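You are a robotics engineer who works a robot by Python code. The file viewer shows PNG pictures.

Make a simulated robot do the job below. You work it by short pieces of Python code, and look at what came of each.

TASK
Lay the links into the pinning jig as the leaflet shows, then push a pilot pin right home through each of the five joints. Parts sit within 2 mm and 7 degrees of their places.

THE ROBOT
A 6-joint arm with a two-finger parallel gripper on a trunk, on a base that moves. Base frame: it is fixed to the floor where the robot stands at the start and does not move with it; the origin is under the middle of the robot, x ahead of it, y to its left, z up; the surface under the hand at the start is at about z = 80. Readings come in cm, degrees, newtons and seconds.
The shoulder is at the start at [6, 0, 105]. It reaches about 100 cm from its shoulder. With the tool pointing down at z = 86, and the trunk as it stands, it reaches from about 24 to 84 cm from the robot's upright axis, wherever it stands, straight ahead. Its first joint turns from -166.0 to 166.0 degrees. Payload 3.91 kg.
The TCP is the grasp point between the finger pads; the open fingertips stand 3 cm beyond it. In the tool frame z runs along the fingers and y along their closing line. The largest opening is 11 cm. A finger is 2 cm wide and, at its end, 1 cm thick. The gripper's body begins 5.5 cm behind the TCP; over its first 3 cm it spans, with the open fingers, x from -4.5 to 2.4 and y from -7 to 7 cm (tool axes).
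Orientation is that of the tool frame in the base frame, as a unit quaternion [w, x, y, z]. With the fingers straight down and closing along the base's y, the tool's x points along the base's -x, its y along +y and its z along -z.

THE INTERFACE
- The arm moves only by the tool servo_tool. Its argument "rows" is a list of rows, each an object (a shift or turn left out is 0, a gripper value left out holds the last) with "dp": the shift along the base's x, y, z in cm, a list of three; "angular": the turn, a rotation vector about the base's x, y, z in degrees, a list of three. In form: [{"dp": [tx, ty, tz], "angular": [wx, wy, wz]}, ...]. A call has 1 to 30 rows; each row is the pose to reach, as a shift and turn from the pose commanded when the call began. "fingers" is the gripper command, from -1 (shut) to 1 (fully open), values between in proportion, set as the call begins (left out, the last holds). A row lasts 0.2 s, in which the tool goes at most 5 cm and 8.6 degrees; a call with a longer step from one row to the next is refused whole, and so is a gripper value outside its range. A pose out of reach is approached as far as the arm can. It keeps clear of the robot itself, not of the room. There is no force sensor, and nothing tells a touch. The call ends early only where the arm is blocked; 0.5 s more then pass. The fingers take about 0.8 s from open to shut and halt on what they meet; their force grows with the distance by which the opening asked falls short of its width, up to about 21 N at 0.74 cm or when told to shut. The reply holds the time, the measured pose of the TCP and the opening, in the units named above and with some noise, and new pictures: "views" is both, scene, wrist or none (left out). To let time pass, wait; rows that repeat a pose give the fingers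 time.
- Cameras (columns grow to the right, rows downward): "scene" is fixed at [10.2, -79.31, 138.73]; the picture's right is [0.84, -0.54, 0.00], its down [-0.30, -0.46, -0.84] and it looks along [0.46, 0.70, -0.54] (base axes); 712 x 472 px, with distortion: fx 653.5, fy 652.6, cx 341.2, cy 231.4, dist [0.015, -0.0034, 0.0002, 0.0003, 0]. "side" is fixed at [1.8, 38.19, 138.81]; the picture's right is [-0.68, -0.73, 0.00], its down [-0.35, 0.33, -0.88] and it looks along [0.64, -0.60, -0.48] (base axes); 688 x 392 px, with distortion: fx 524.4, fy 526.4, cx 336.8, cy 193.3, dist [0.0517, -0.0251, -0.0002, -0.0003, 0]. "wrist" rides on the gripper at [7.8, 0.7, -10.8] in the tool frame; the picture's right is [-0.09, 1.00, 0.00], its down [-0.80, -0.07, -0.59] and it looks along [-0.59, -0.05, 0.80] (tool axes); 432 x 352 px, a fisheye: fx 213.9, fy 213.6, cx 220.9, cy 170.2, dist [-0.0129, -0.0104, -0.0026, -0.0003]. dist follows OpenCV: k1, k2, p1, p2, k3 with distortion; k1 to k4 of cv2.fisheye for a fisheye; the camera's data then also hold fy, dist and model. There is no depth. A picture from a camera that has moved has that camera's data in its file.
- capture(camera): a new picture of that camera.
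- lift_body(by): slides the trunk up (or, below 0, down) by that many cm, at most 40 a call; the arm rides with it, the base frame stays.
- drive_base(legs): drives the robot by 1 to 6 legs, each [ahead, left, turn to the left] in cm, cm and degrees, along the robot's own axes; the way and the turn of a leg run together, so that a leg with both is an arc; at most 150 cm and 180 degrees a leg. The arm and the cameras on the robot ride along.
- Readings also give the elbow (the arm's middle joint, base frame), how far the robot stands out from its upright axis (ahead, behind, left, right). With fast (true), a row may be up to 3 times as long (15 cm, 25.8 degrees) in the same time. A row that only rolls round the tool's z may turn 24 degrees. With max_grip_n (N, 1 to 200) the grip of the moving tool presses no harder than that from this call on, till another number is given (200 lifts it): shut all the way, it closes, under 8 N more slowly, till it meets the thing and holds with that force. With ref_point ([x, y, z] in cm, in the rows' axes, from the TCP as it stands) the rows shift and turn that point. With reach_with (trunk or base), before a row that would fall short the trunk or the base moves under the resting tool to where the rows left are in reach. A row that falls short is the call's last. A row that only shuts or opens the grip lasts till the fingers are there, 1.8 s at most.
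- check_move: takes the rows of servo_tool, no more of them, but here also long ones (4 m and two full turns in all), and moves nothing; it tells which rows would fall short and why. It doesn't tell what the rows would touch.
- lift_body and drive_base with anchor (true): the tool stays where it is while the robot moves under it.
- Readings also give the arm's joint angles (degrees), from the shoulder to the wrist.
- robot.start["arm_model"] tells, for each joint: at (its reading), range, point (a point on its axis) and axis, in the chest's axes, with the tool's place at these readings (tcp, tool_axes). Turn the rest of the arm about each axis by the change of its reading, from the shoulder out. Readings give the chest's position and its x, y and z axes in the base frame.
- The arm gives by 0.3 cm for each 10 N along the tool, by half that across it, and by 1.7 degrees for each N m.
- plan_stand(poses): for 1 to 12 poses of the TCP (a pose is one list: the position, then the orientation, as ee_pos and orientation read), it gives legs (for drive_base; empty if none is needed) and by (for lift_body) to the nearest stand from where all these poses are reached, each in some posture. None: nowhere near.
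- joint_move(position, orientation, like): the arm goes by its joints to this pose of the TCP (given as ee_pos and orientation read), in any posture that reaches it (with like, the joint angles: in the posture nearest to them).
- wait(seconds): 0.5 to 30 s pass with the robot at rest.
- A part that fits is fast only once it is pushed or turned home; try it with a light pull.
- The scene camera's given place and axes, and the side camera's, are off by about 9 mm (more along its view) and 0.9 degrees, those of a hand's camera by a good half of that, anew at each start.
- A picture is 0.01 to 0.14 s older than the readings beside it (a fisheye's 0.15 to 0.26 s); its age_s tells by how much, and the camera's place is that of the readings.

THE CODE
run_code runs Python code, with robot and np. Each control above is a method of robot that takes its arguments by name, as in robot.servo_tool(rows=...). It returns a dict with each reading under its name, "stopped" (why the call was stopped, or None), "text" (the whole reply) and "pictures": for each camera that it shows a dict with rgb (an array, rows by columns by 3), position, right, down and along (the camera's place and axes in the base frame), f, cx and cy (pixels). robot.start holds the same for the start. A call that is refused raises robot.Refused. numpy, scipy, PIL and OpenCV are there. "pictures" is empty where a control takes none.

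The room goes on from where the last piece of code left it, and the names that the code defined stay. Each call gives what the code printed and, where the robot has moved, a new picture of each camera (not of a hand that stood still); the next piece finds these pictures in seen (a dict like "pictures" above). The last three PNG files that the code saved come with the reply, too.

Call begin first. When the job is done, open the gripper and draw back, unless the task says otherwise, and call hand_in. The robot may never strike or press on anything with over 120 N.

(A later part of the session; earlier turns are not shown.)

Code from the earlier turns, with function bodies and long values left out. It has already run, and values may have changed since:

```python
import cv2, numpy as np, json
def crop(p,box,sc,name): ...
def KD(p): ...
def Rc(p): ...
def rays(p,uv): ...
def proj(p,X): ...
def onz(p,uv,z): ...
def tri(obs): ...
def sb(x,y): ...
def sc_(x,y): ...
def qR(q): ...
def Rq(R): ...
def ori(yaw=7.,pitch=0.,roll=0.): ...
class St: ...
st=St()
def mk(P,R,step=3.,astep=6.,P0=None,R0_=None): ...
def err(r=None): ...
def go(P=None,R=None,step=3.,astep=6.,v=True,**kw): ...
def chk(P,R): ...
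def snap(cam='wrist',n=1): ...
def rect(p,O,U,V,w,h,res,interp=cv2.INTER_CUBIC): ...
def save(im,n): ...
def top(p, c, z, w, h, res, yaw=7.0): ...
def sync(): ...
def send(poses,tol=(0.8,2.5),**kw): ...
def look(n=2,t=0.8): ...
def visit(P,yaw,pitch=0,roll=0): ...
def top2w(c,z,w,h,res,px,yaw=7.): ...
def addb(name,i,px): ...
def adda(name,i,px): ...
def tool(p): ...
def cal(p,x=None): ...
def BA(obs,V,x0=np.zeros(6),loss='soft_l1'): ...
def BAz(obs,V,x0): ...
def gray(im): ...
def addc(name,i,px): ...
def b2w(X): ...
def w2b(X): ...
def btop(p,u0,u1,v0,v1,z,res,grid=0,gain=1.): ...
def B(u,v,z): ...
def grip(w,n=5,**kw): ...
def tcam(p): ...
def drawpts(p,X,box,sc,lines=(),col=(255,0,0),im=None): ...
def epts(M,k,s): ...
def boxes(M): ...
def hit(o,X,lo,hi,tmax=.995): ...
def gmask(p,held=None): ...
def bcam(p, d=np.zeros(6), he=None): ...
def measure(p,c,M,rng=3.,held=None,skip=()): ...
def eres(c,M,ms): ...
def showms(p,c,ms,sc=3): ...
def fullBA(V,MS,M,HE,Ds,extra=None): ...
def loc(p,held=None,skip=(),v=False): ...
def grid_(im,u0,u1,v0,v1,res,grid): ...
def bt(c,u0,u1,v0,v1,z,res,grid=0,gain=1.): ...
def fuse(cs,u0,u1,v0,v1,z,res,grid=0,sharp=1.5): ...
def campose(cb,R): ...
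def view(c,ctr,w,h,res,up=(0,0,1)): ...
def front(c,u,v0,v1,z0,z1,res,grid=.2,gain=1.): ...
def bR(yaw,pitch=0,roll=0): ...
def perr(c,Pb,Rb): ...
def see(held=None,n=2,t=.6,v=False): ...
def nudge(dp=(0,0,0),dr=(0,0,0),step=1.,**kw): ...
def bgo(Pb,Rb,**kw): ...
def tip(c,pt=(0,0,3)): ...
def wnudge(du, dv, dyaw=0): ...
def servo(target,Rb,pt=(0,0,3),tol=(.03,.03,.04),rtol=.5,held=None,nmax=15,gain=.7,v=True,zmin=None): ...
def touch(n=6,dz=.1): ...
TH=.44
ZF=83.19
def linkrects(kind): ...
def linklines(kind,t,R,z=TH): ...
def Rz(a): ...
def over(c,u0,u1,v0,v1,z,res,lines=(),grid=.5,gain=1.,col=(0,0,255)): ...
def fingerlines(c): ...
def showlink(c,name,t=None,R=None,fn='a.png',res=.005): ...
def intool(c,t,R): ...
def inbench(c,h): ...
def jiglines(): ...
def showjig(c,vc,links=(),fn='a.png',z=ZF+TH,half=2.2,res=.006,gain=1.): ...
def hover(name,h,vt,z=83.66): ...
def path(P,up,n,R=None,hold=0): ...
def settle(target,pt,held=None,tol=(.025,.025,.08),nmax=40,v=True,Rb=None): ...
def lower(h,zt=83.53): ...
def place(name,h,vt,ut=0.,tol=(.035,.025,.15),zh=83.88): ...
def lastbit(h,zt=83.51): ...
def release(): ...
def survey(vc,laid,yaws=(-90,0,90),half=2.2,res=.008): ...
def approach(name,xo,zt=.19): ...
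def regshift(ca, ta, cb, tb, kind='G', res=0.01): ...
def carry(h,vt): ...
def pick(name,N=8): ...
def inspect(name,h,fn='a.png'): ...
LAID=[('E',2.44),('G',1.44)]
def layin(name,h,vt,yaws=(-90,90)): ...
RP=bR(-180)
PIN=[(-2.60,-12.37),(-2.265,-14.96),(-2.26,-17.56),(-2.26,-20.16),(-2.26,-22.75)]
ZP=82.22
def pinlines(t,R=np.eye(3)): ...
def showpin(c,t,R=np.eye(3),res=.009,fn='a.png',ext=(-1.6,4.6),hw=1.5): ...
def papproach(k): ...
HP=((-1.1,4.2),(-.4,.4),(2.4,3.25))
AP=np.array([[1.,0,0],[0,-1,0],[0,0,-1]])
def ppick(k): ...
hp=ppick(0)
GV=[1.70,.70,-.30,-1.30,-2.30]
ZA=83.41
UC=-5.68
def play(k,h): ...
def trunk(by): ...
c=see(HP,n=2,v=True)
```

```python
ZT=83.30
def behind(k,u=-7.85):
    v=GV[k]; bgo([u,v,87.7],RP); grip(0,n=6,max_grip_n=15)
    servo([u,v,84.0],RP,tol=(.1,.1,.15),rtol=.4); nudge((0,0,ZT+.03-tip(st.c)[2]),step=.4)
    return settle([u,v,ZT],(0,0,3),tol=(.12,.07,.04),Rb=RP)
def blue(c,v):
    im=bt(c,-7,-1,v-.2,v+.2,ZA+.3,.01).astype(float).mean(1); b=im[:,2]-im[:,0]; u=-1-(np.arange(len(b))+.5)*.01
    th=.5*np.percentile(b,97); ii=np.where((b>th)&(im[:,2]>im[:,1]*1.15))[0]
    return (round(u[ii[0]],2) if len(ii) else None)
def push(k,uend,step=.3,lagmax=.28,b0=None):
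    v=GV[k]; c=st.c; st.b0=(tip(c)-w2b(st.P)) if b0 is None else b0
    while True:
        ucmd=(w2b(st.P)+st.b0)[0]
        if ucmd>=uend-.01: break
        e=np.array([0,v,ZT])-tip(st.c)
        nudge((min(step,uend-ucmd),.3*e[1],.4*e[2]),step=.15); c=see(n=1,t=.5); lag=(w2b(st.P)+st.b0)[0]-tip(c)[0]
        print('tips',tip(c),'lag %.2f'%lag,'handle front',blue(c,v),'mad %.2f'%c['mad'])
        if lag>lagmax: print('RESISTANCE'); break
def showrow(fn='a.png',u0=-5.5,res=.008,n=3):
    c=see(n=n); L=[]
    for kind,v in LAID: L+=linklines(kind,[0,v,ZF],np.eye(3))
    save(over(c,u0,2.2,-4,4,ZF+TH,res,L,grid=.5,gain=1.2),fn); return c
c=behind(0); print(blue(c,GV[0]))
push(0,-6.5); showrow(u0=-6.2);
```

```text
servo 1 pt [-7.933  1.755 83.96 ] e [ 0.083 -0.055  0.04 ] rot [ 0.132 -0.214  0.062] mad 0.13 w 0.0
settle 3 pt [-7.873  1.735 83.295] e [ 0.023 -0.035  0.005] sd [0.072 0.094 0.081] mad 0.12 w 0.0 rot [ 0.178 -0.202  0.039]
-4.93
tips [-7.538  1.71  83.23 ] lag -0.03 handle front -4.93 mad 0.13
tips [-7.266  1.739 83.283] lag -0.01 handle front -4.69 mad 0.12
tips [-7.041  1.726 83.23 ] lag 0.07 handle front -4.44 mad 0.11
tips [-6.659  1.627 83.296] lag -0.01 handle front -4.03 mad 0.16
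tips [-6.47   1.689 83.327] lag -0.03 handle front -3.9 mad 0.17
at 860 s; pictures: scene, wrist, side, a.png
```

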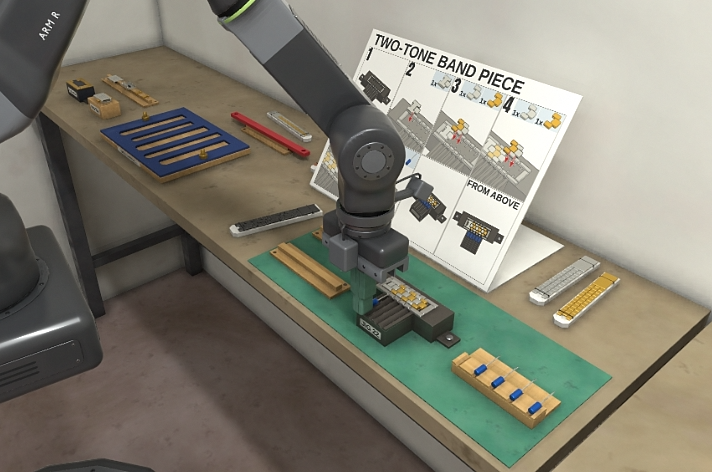

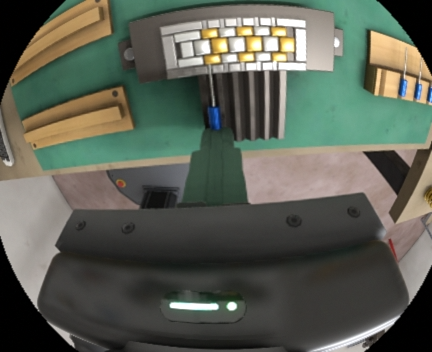

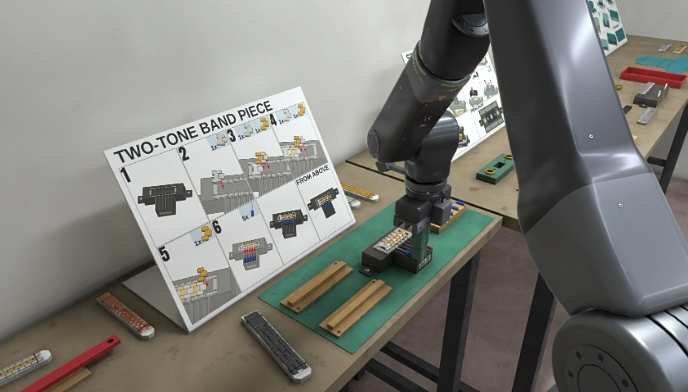

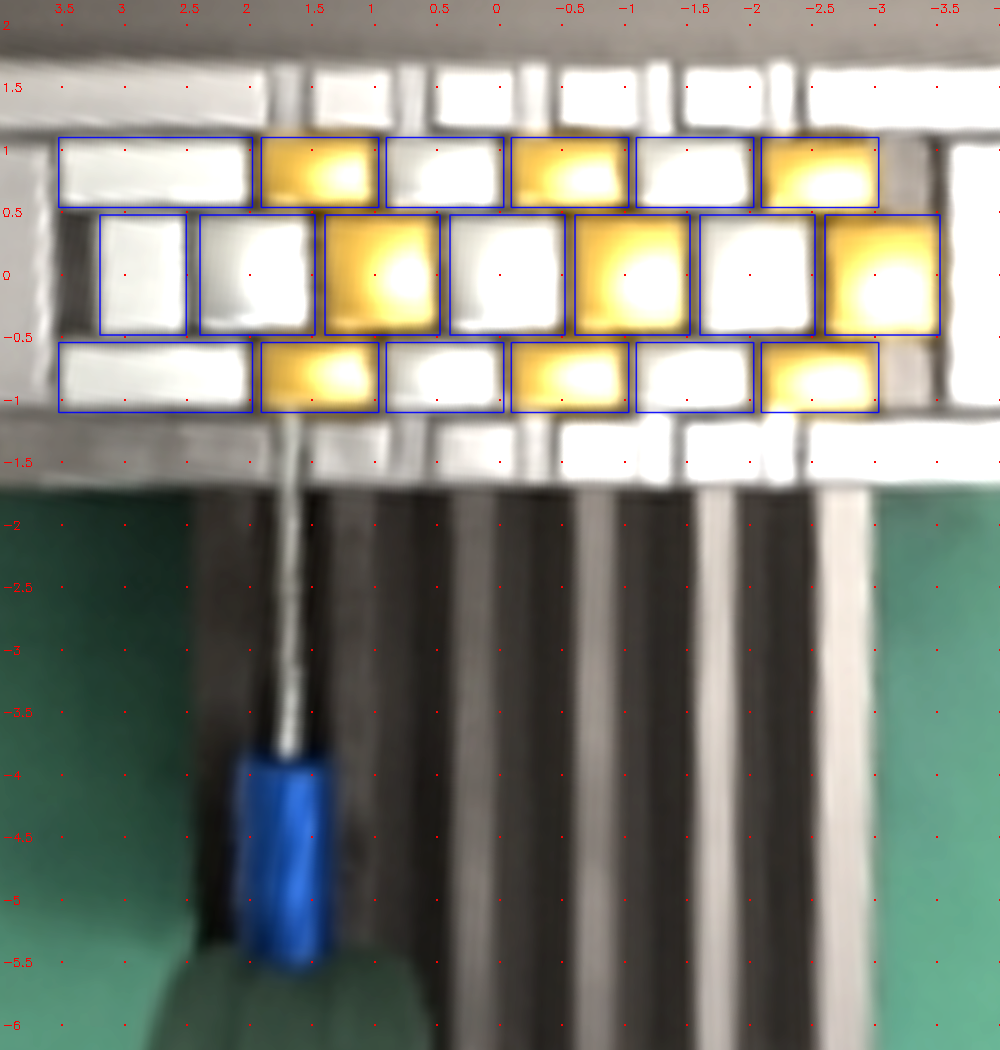

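```python
push(0,-4.1,b0=st.b0); showrow(u0=-4.2);
```

```text
tips [-6.22   1.711 83.29 ] lag 0.02 handle front -3.62 mad 0.18
tips [-5.875  1.781 83.326] lag -0.03 handle front -3.24 mad 0.20
tips [-5.541  1.768 83.289] lag -0.06 handle front -2.96 mad 0.18
tips [-5.261  1.76  83.328] lag -0.04 handle front -2.66 mad 0.18
tips [-5.012  1.784 83.285] lag 0.01 handle front -2.42 mad 0.15
tips [-4.734  1.788 83.323] lag 0.03 handle front -2.14 mad 0.17
tips [-4.412  1.693 83.232] lag 0.01 handle front -1.76 mad 0.17
tips [-4.309  1.739 83.255] lag 0.21 handle front -1.74 mad 0.14
at 871 s; pictures: scene, wrist, side, a.png
```

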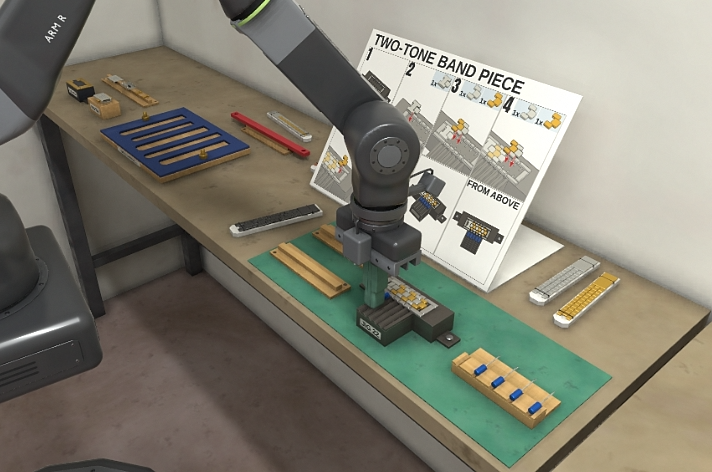

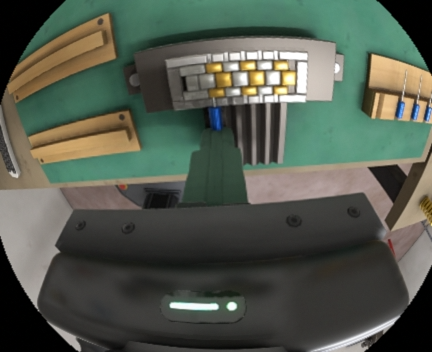

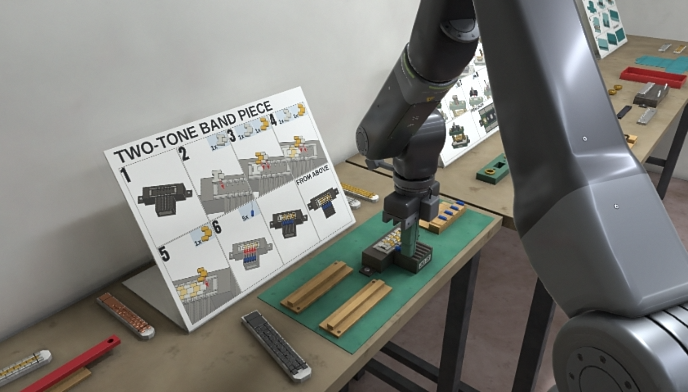

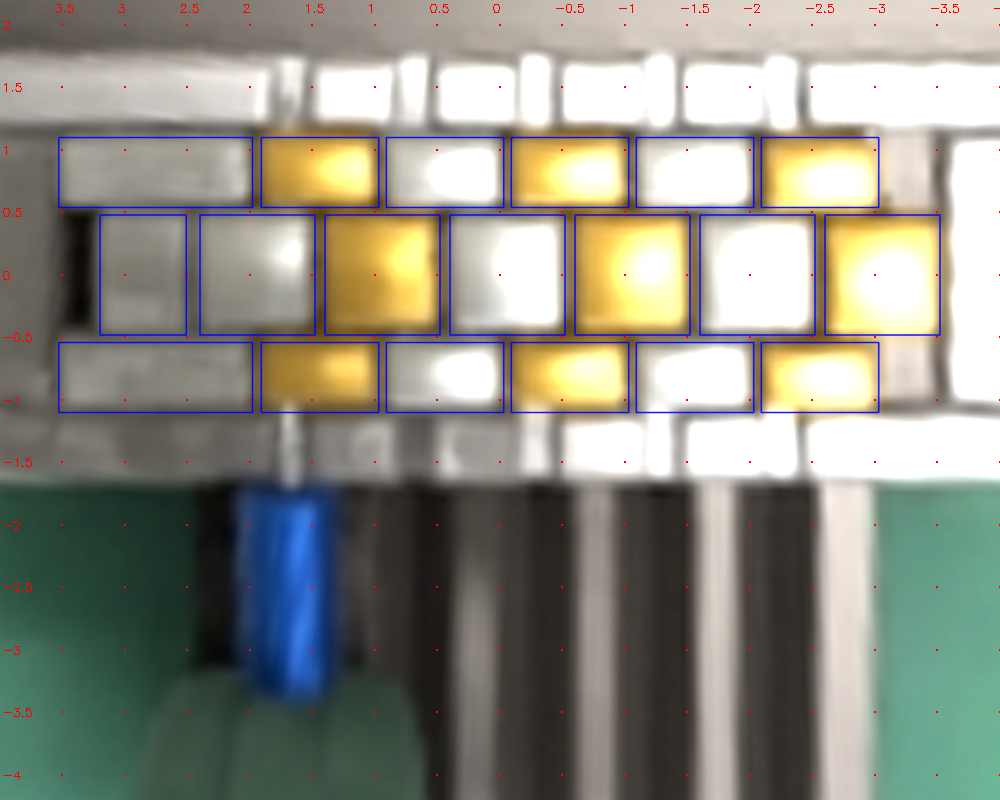

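```python
def backoff():
    nudge((-.8,0,.03),step=.3); c=see(n=2); print('after',[blue(c,v) for v in GV]); nudge((0,0,3),step=1.5)
backoff()
c=papproach(1); hp=ppick(1); import shutil; shutil.copy('a.png','b.png')
assert .65<st.r['width']<.8
play(1,hp)
```

```text
after [np.float64(-1.74), None, None, None, None]
servo 1 pt [ -2.278 -14.862  83.066] e [ 0.013 -0.098  0.034] rot [-0.141 -0.346  0.1  ] mad 0.11 w 1.63
settle 2 pt [ -2.288 -14.918  82.309] e [ 0.023 -0.042  0.021] sd [0.04  0.024 0.048] mad 0.11 w 1.63 rot [-0.135 -0.326  0.08 ]
tips [ -2.233 -14.881  82.094] [0.011 0.009 0.01 ]
closed 0.72 [ -2.288 -14.895  82.108]
in tool [0.023 0.    2.888]
lifted 0.72
servo 1 pt [-5.666  0.714 84.313] e [-0.014 -0.014 -0.013] rot [-0.037 -0.164  0.016] mad 0.17 w 0.72
settle 1 pt [-5.694  0.693 83.898] e [0.014 0.007 0.052] sd [0.013 0.009 0.21 ] mad 0.18 w 0.72 rot [-0.015 -0.221  0.001]
pin off by [-0.031 -0.025  0.024]
at 901 s; pictures: scene, wrist, side, b.png, a.png
```

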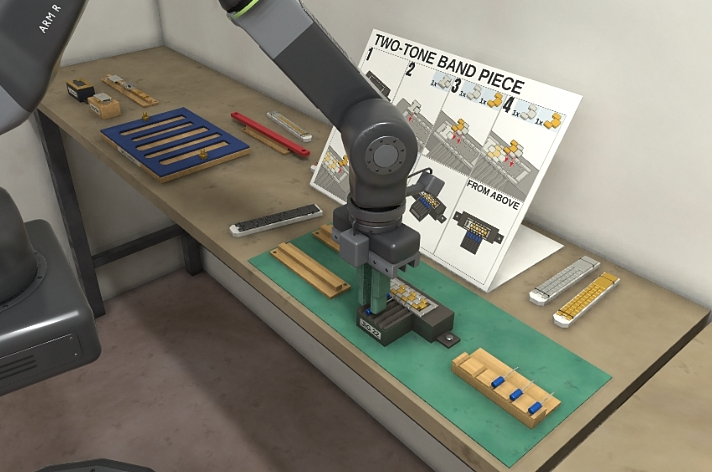

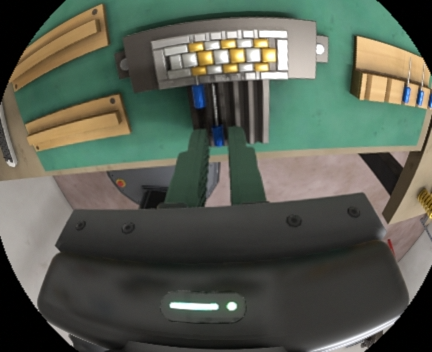

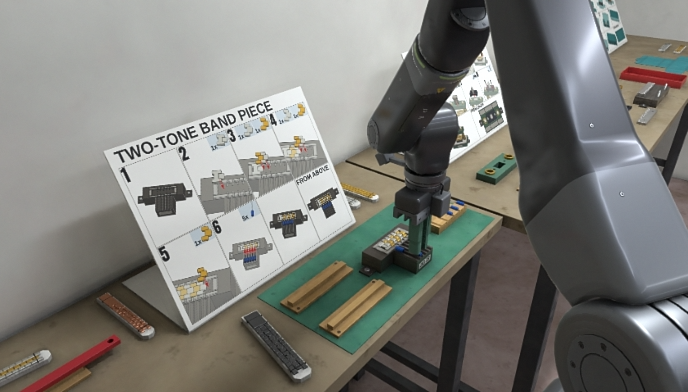

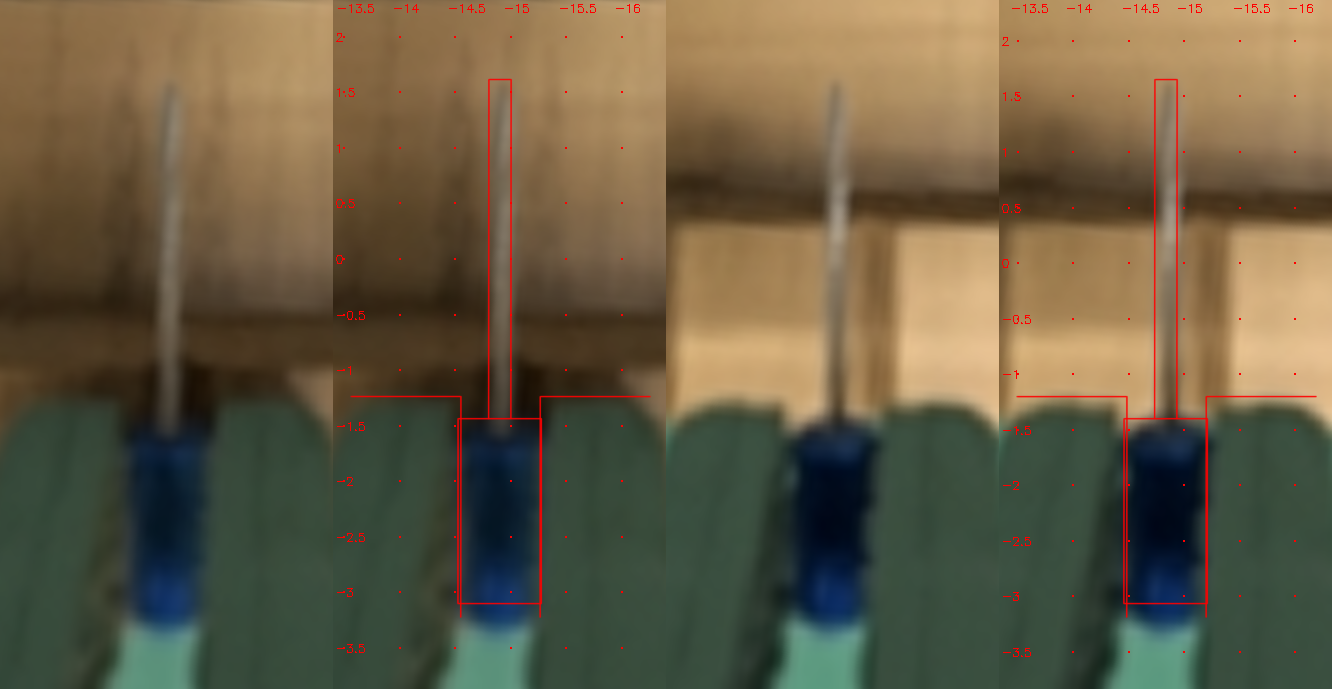

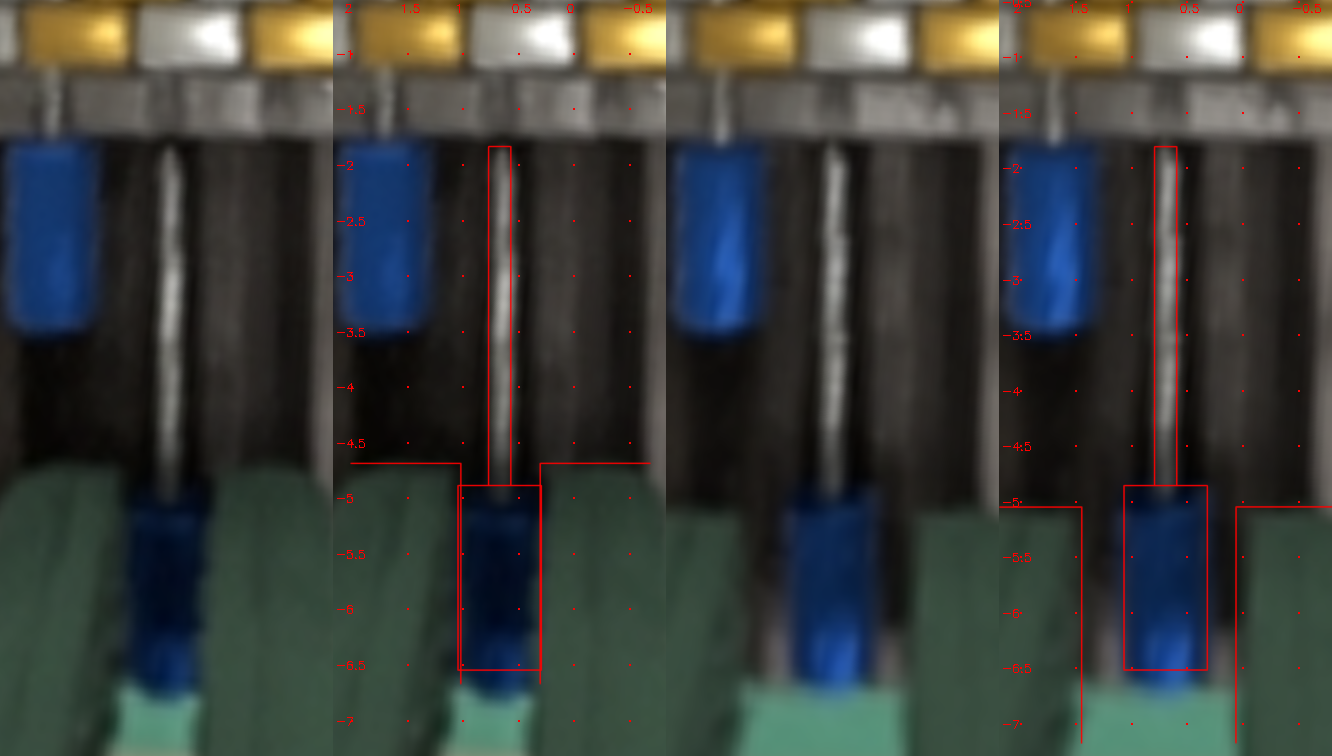

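```python
c=behind(1); push(1,-4.1); showrow(u0=-4.2,res=.009);
```

```text
servo 1 pt [-7.825  0.73  83.873] e [-0.025 -0.03   0.127] rot [ 0.064 -0.062  0.031] mad 0.11 w 0.0
settle 13 pt [-7.838  0.679 83.286] e [-0.012  0.021  0.014] sd [0.048 0.058 0.058] mad 0.13 w 0.0 rot [ 0.048 -0.055  0.021]
tips [-7.534  0.646 83.317] lag -0.00 handle front -4.92 mad 0.12
tips [-7.192  0.655 83.312] lag -0.05 handle front -4.54 mad 0.14
tips [-6.996  0.72  83.329] lag 0.06 handle front -4.39 mad 0.15
tips [-6.692  0.802 83.246] lag 0.05 handle front -4.11 mad 0.15
tips [-6.309  0.706 83.324] lag -0.03 handle front -3.72 mad 0.18
tips [-5.997  0.682 83.253] lag -0.04 handle front -3.4 mad 0.18
tips [-5.698  0.757 83.354] lag -0.04 handle front -3.1 mad 0.18
tips [-5.558  0.75  83.279] lag 0.12 handle front -2.84 mad 0.17
tips [-5.164  0.716 83.24 ] lag 0.03 handle front -2.55 mad 0.16
tips [-4.824  0.734 83.298] lag -0.01 handle front -2.22 mad 0.16
tips [-4.527  0.564 83.334] lag -0.01 handle front -1.92 mad 0.16
tips [-4.34   0.732 83.258] lag 0.10 handle front -1.72 mad 0.14
tips [-4.308  0.693 83.337] lag 0.21 handle front -1.74 mad 0.13
at 941 s; pictures: scene, wrist, side, a.png
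```

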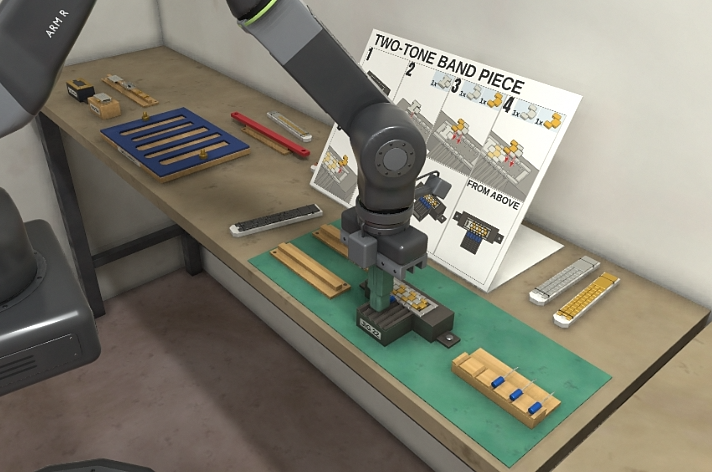

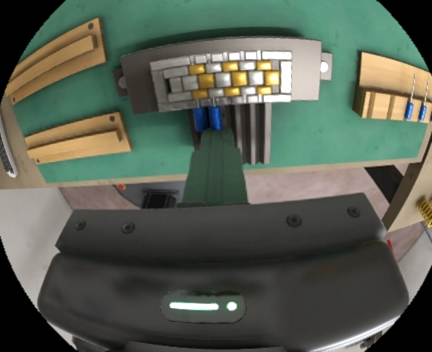

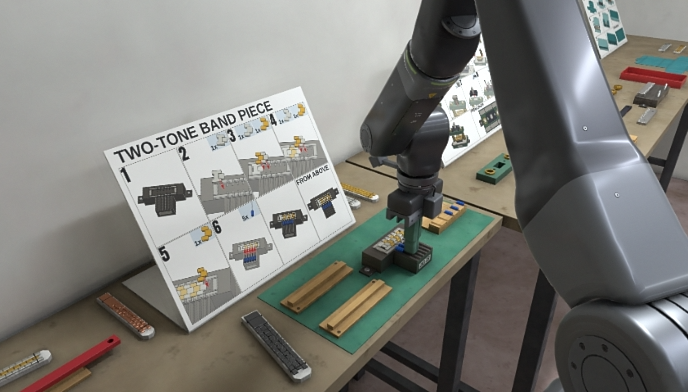

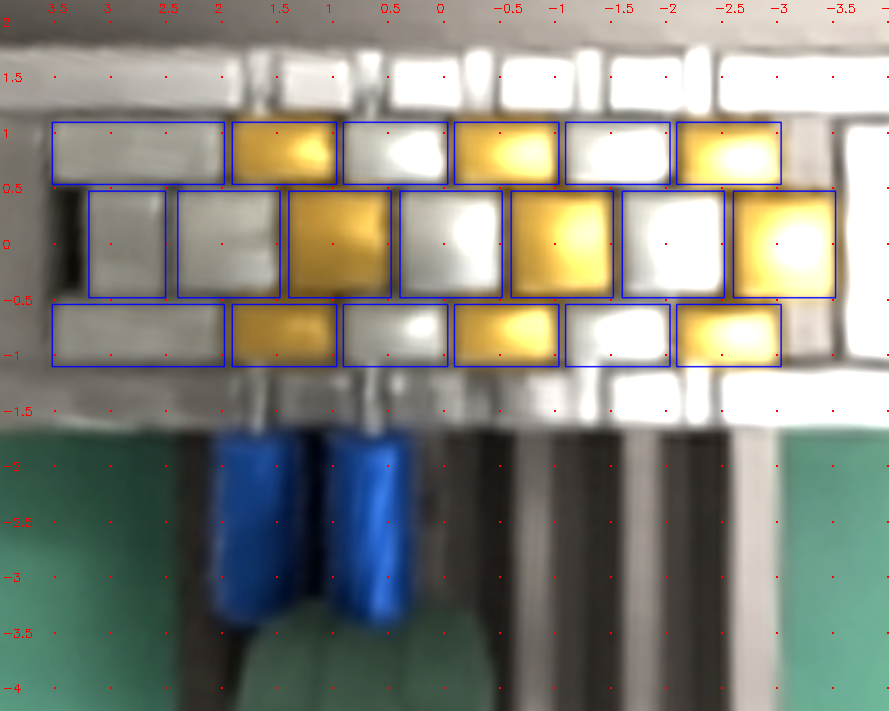

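```python
def fetch(k):
    backoff(); papproach(k); h=ppick(k); assert .65<st.r['width']<.8
    play(k,h)
fetch(2)
```

```text
after [np.float64(-1.72), np.float64(-1.76), None, None, None]
servo 1 pt [ -2.234 -17.55   83.088] e [-0.026 -0.01   0.012] rot [-0.081 -0.187 -0.032] mad 0.10 w 1.58
settle 1 pt [ -2.267 -17.561  82.341] e [ 0.007  0.001 -0.011] sd [0.044 0.077 0.005] mad 0.10 w 1.58 rot [-0.082 -0.226 -0.043]
tips [ -2.217 -17.58   82.112] [0.014 0.008 0.012]
closed 0.68 [ -2.258 -17.616  82.09 ]
in tool [-0.002  0.     2.87 ]
lifted 0.68
servo 1 pt [-5.673 -0.289 84.347] e [-0.007 -0.011 -0.047] rot [-0.216 -0.159 -0.048] mad 0.19 w 0.68
settle 2 pt [-5.634 -0.284 83.838] e [-0.046 -0.016  0.112] sd [0.031 0.038 0.218] mad 0.18 w 0.68 rot [-0.231 -0.171 -0.042]
pin off by [ 0.045 -0.007  0.112]
at 973 s; pictures: scene, wrist, side, a.png
```

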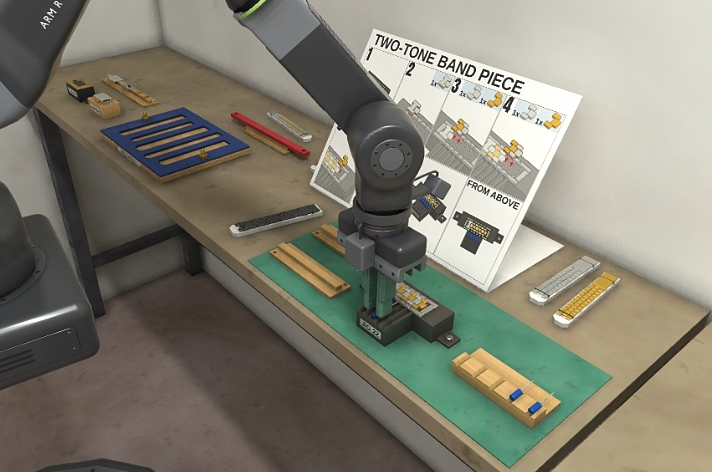

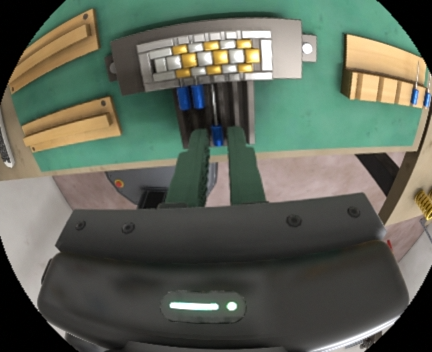

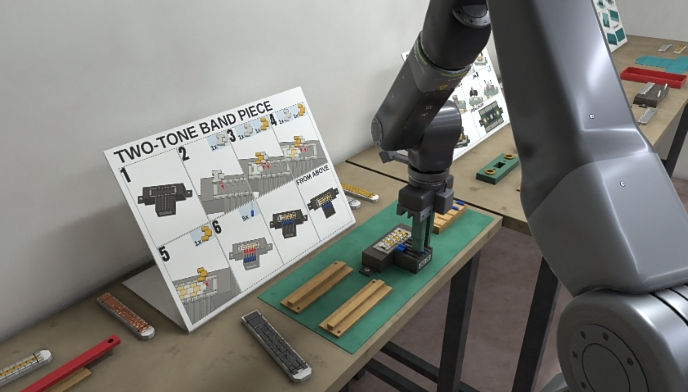

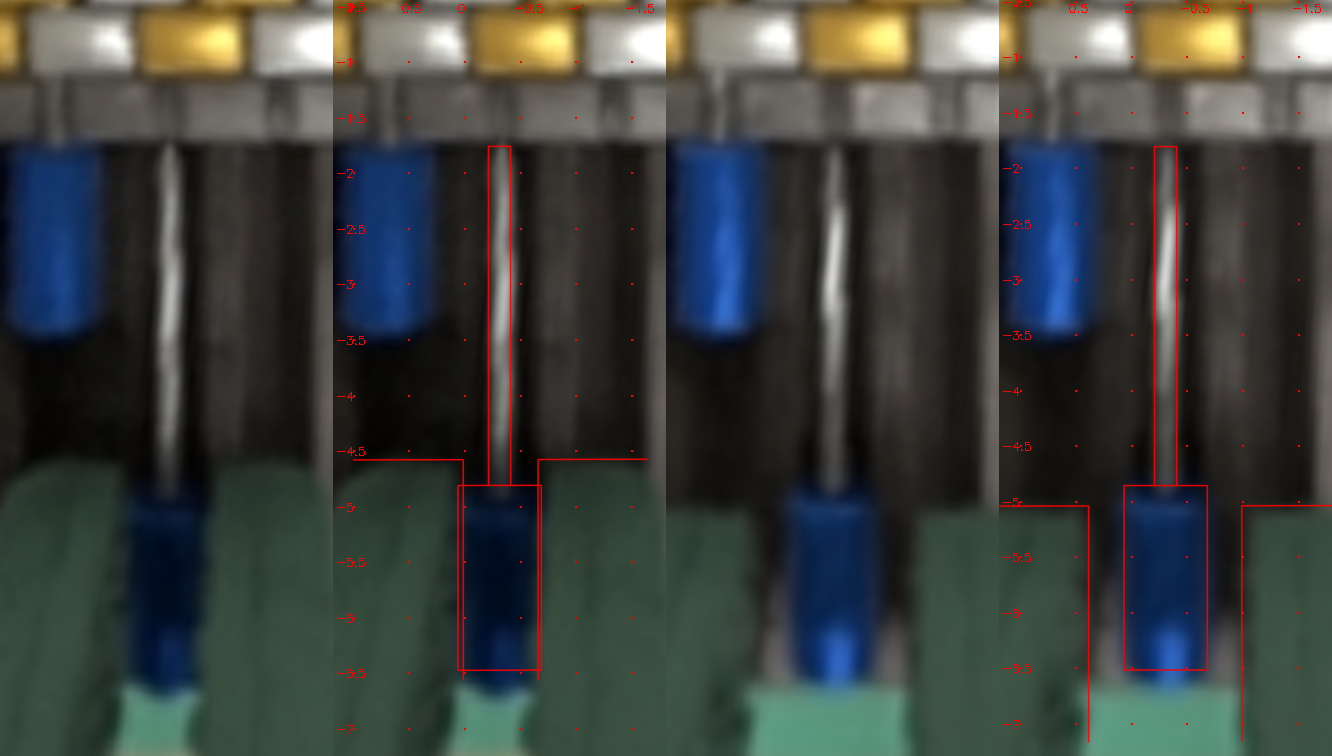

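```python
c=behind(2); push(2,-4.1); showrow(u0=-4.2,res=.01);
```

```text
servo 1 pt [-7.933 -0.245 84.123] e [ 0.083 -0.055 -0.123] rot [-0.287 -0.079  0.027] mad 0.14 w 0.01
settle 0 pt [-7.965 -0.257 83.303] e [ 0.115 -0.043 -0.003] sd [0. 0. 0.] mad 0.12 w 0.01 rot [-0.291 -0.181  0.021]
tips [-7.639 -0.285 83.222] lag -0.03 handle front -4.88 mad 0.12
tips [-7.261 -0.316 83.214] lag -0.10 handle front -4.66 mad 0.11
tips [-6.972 -0.267 83.267] lag -0.09 handle front -4.38 mad 0.18
tips [-6.738 -0.255 83.209] lag -0.03 handle front -4.08 mad 0.17
tips [-6.373 -0.334 83.262] lag -0.09 handle front -3.76 mad 0.19
tips [-6.012 -0.219 83.23 ] lag -0.15 handle front -3.34 mad 0.18
tips [-5.733 -0.27  83.38 ] lag -0.13 handle front -3.12 mad 0.16
tips [-5.524 -0.296 83.417] lag -0.04 handle front -2.92 mad 0.17
tips [-5.2   -0.414 83.223] lag -0.07 handle front -2.6 mad 0.20
tips [-4.793 -0.328 83.325] lag -0.17 handle front -2.12 mad 0.18
tips [-4.587 -0.353 83.358] lag -0.08 handle front -2.0 mad 0.16
tips [-4.327 -0.402 83.304] lag -0.04 handle front -1.72 mad 0.16
tips [-4.302 -0.346 83.328] lag 0.20 handle front -1.72 mad 0.13
at 997 s; pictures: scene, wrist, side, a.png
```

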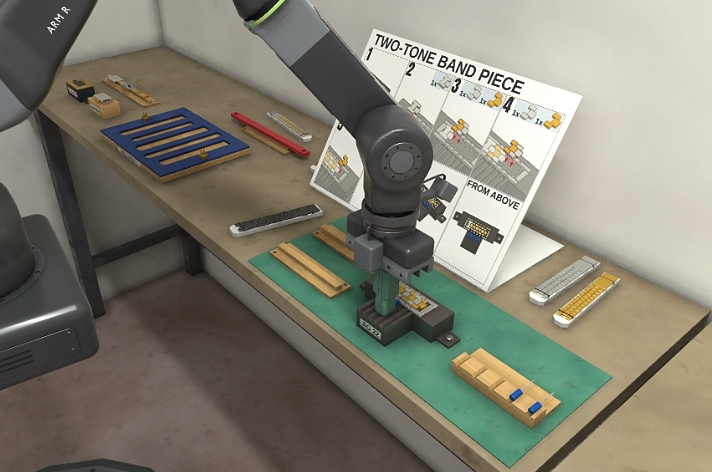

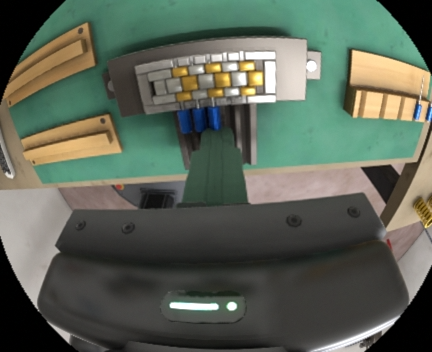

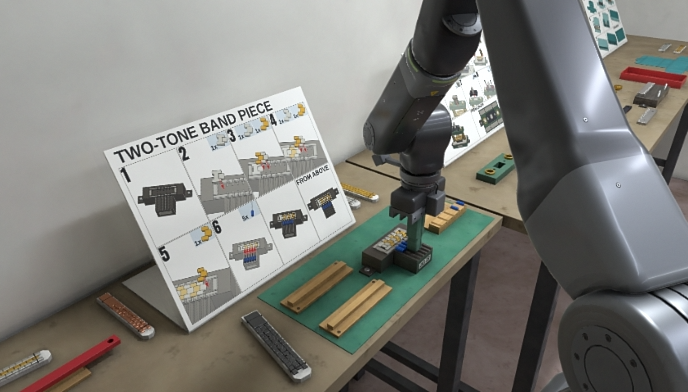

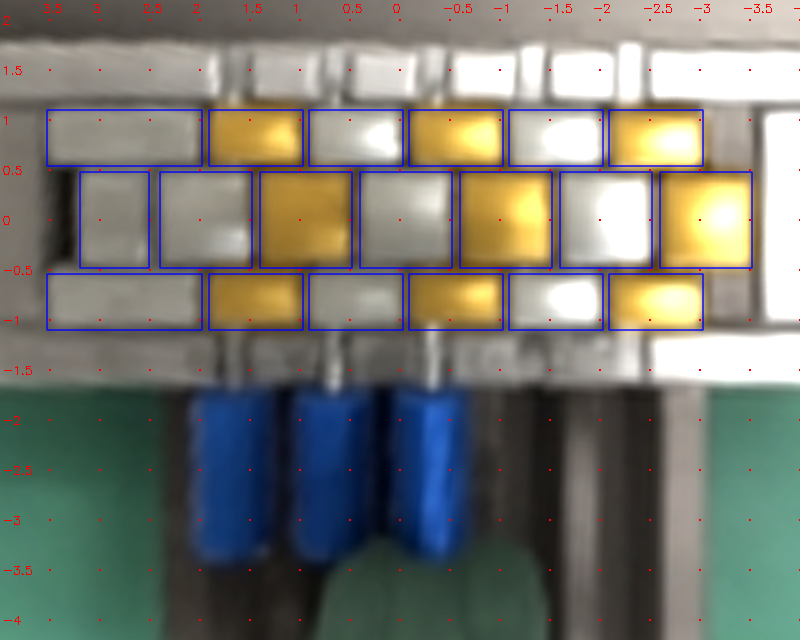

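```python
fetch(3)
```

```text
after [np.float64(-1.7), np.float64(-1.74), np.float64(-1.76), None, None]
servo 0 pt [ -2.244 -20.218  83.144] e [-0.016  0.058 -0.044] rot [-0.178 -0.101 -0.008] mad 0.16 w 1.6
settle 1 pt [ -2.246 -20.202  82.28 ] e [-0.014  0.042  0.05 ] sd [0.013 0.018 0.048] mad 0.15 w 1.6 rot [-0.153 -0.168 -0.019]
tips [ -2.263 -20.161  82.043] [0.018 0.008 0.016]
closed 0.72 [ -2.266 -20.192  82.045]
in tool [0.007 0.    2.825]
lifted 0.72
servo 1 pt [-5.66  -1.275 84.336] e [-0.02  -0.025 -0.036] rot [-0.245 -0.24   0.014] mad 0.18 w 0.72
settle 2 pt [-5.685 -1.296 84.012] e [ 0.005 -0.004 -0.062] sd [0.038 0.017 0.176] mad 0.17 w 0.72 rot [-0.254 -0.228  0.008]
pin off by [-0.04  -0.022  0.048]
at 1027 s; pictures: scene, wrist, side, a.png
```

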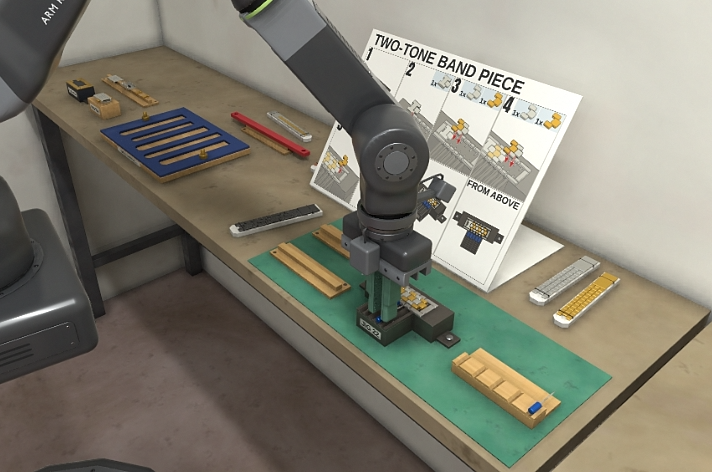

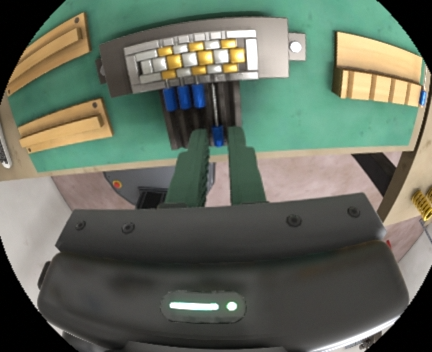

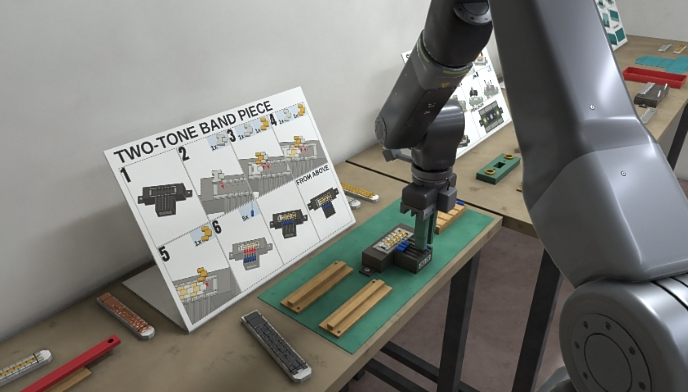

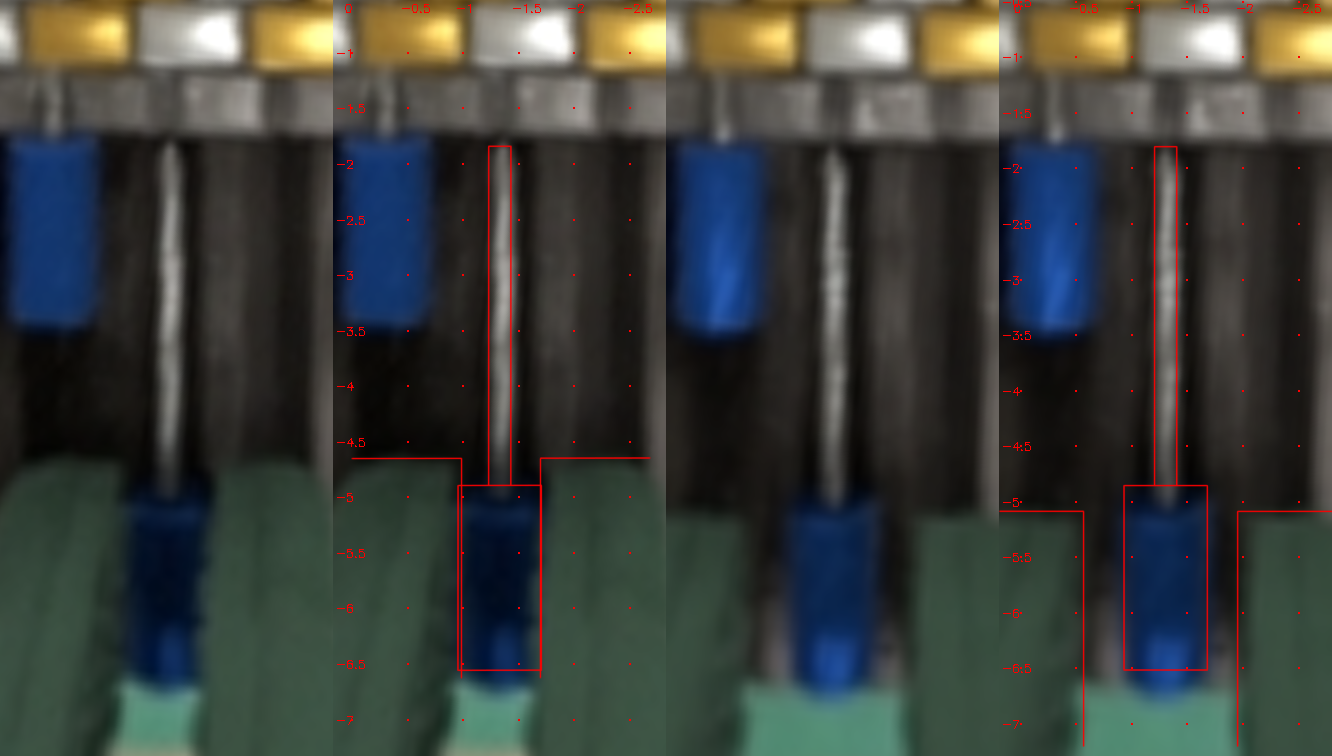

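```python
c=behind(3); push(3,-4.1); showrow(u0=-4.2,res=.01);
```

```text
servo 1 pt [-7.832 -1.247 84.04 ] e [-0.018 -0.053 -0.04 ] rot [-0.25  -0.023 -0.012] mad 0.12 w 0.01
settle 1 pt [-7.837 -1.314 83.278] e [-0.013  0.014  0.022] sd [0.031 0.05  0.039] mad 0.11 w 0.01 rot [-0.259 -0.1   -0.   ]
tips [-7.556 -1.276 83.315] lag 0.02 handle front -4.94 mad 0.14
tips [-7.292 -1.306 83.239] lag 0.05 handle front -4.66 mad 0.16
tips [-6.915 -1.252 83.269] lag -0.02 handle front -4.3 mad 0.18
tips [-6.701 -1.334 83.281] lag 0.06 handle front -4.08 mad 0.19
tips [-6.458 -1.251 83.218] lag 0.12 handle front -3.86 mad 0.20
tips [-6.094 -1.292 83.23 ] lag 0.06 handle front -3.46 mad 0.19
tips [-5.778 -1.299 83.265] lag 0.04 handle front -3.16 mad 0.18
tips [-5.411 -1.256 83.306] lag -0.03 handle front -2.8 mad 0.20
tips [-5.276 -1.3   83.332] lag 0.14 handle front -2.68 mad 0.17
tips [-4.945 -1.287 83.401] lag 0.11 handle front -2.36 mad 0.16
tips [-4.549 -1.342 83.33 ] lag 0.01 handle front -1.96 mad 0.18
tips [-4.312 -1.349 83.321] lag 0.07 handle front -1.72 mad 0.16
tips [-4.311 -1.35  83.317] lag 0.21 handle front -1.72 mad 0.16
at 1052 s; pictures: scene, wrist, side, a.png
```

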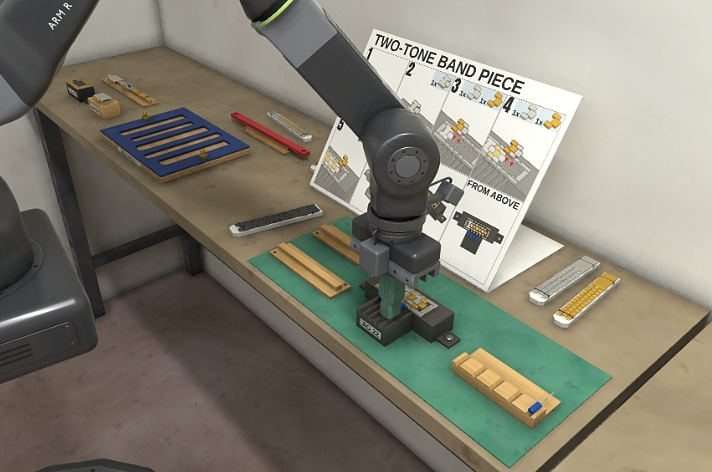

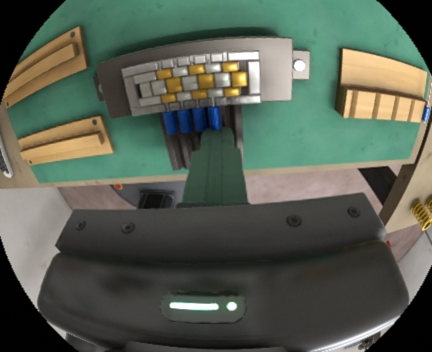

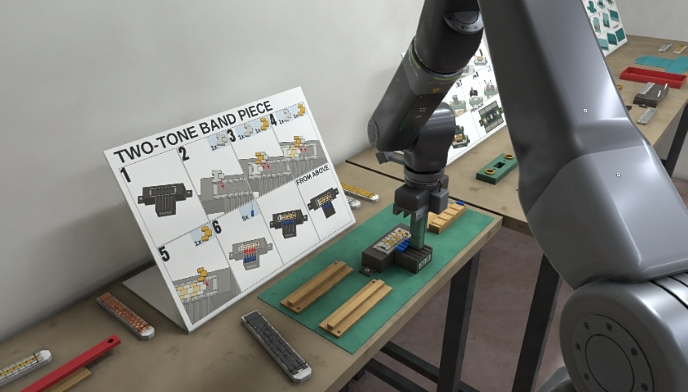

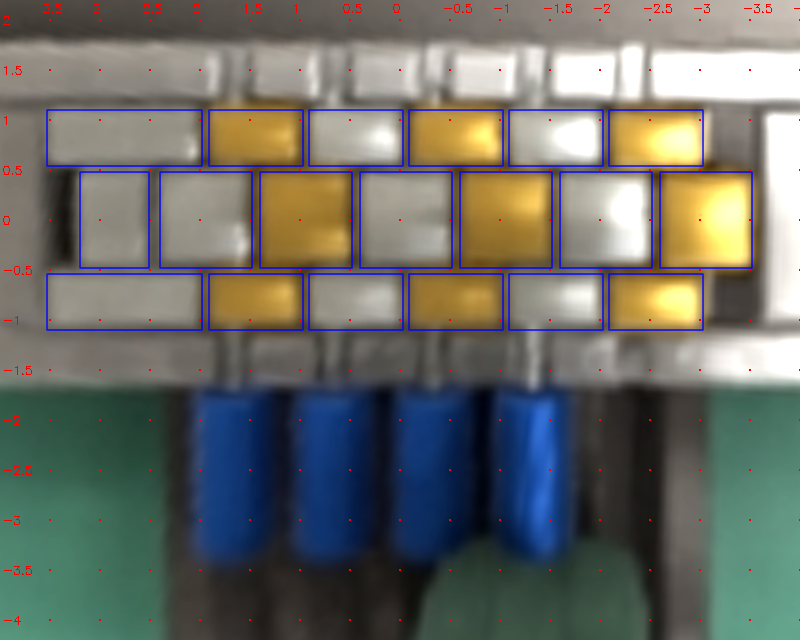

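```python
fetch(4)
```

```text
after [np.float64(-1.72), np.float64(-1.72), np.float64(-1.72), np.float64(-1.74), None]
servo 1 pt [ -2.248 -22.817  83.01 ] e [-0.012  0.067  0.09 ] rot [-0.063  0.125 -0.059] mad 0.15 w 1.58
settle 1 pt [ -2.203 -22.725  82.401] e [-0.057 -0.025 -0.071] sd [0.039 0.013 0.039] mad 0.15 w 1.58 rot [-0.12   0.205 -0.055]
tips [ -2.213 -22.77   82.082] [0.02  0.008 0.021]
closed 0.7 [ -2.248 -22.75   82.088]
in tool [-0.011  0.     2.868]
lifted 0.7
servo 1 pt [-5.627 -2.262 84.275] e [-0.053 -0.038  0.025] rot [ 0.029 -0.314 -0.05 ] mad 0.18 w 0.7
settle 2 pt [-5.724 -2.278 83.966] e [ 0.044 -0.022 -0.016] sd [0.043 0.022 0.167] mad 0.17 w 0.7 rot [ 0.023 -0.194 -0.046]
pin off by [-0.025  0.022  0.02 ]
at 1083 s; pictures: scene, wrist, side, a.png
```

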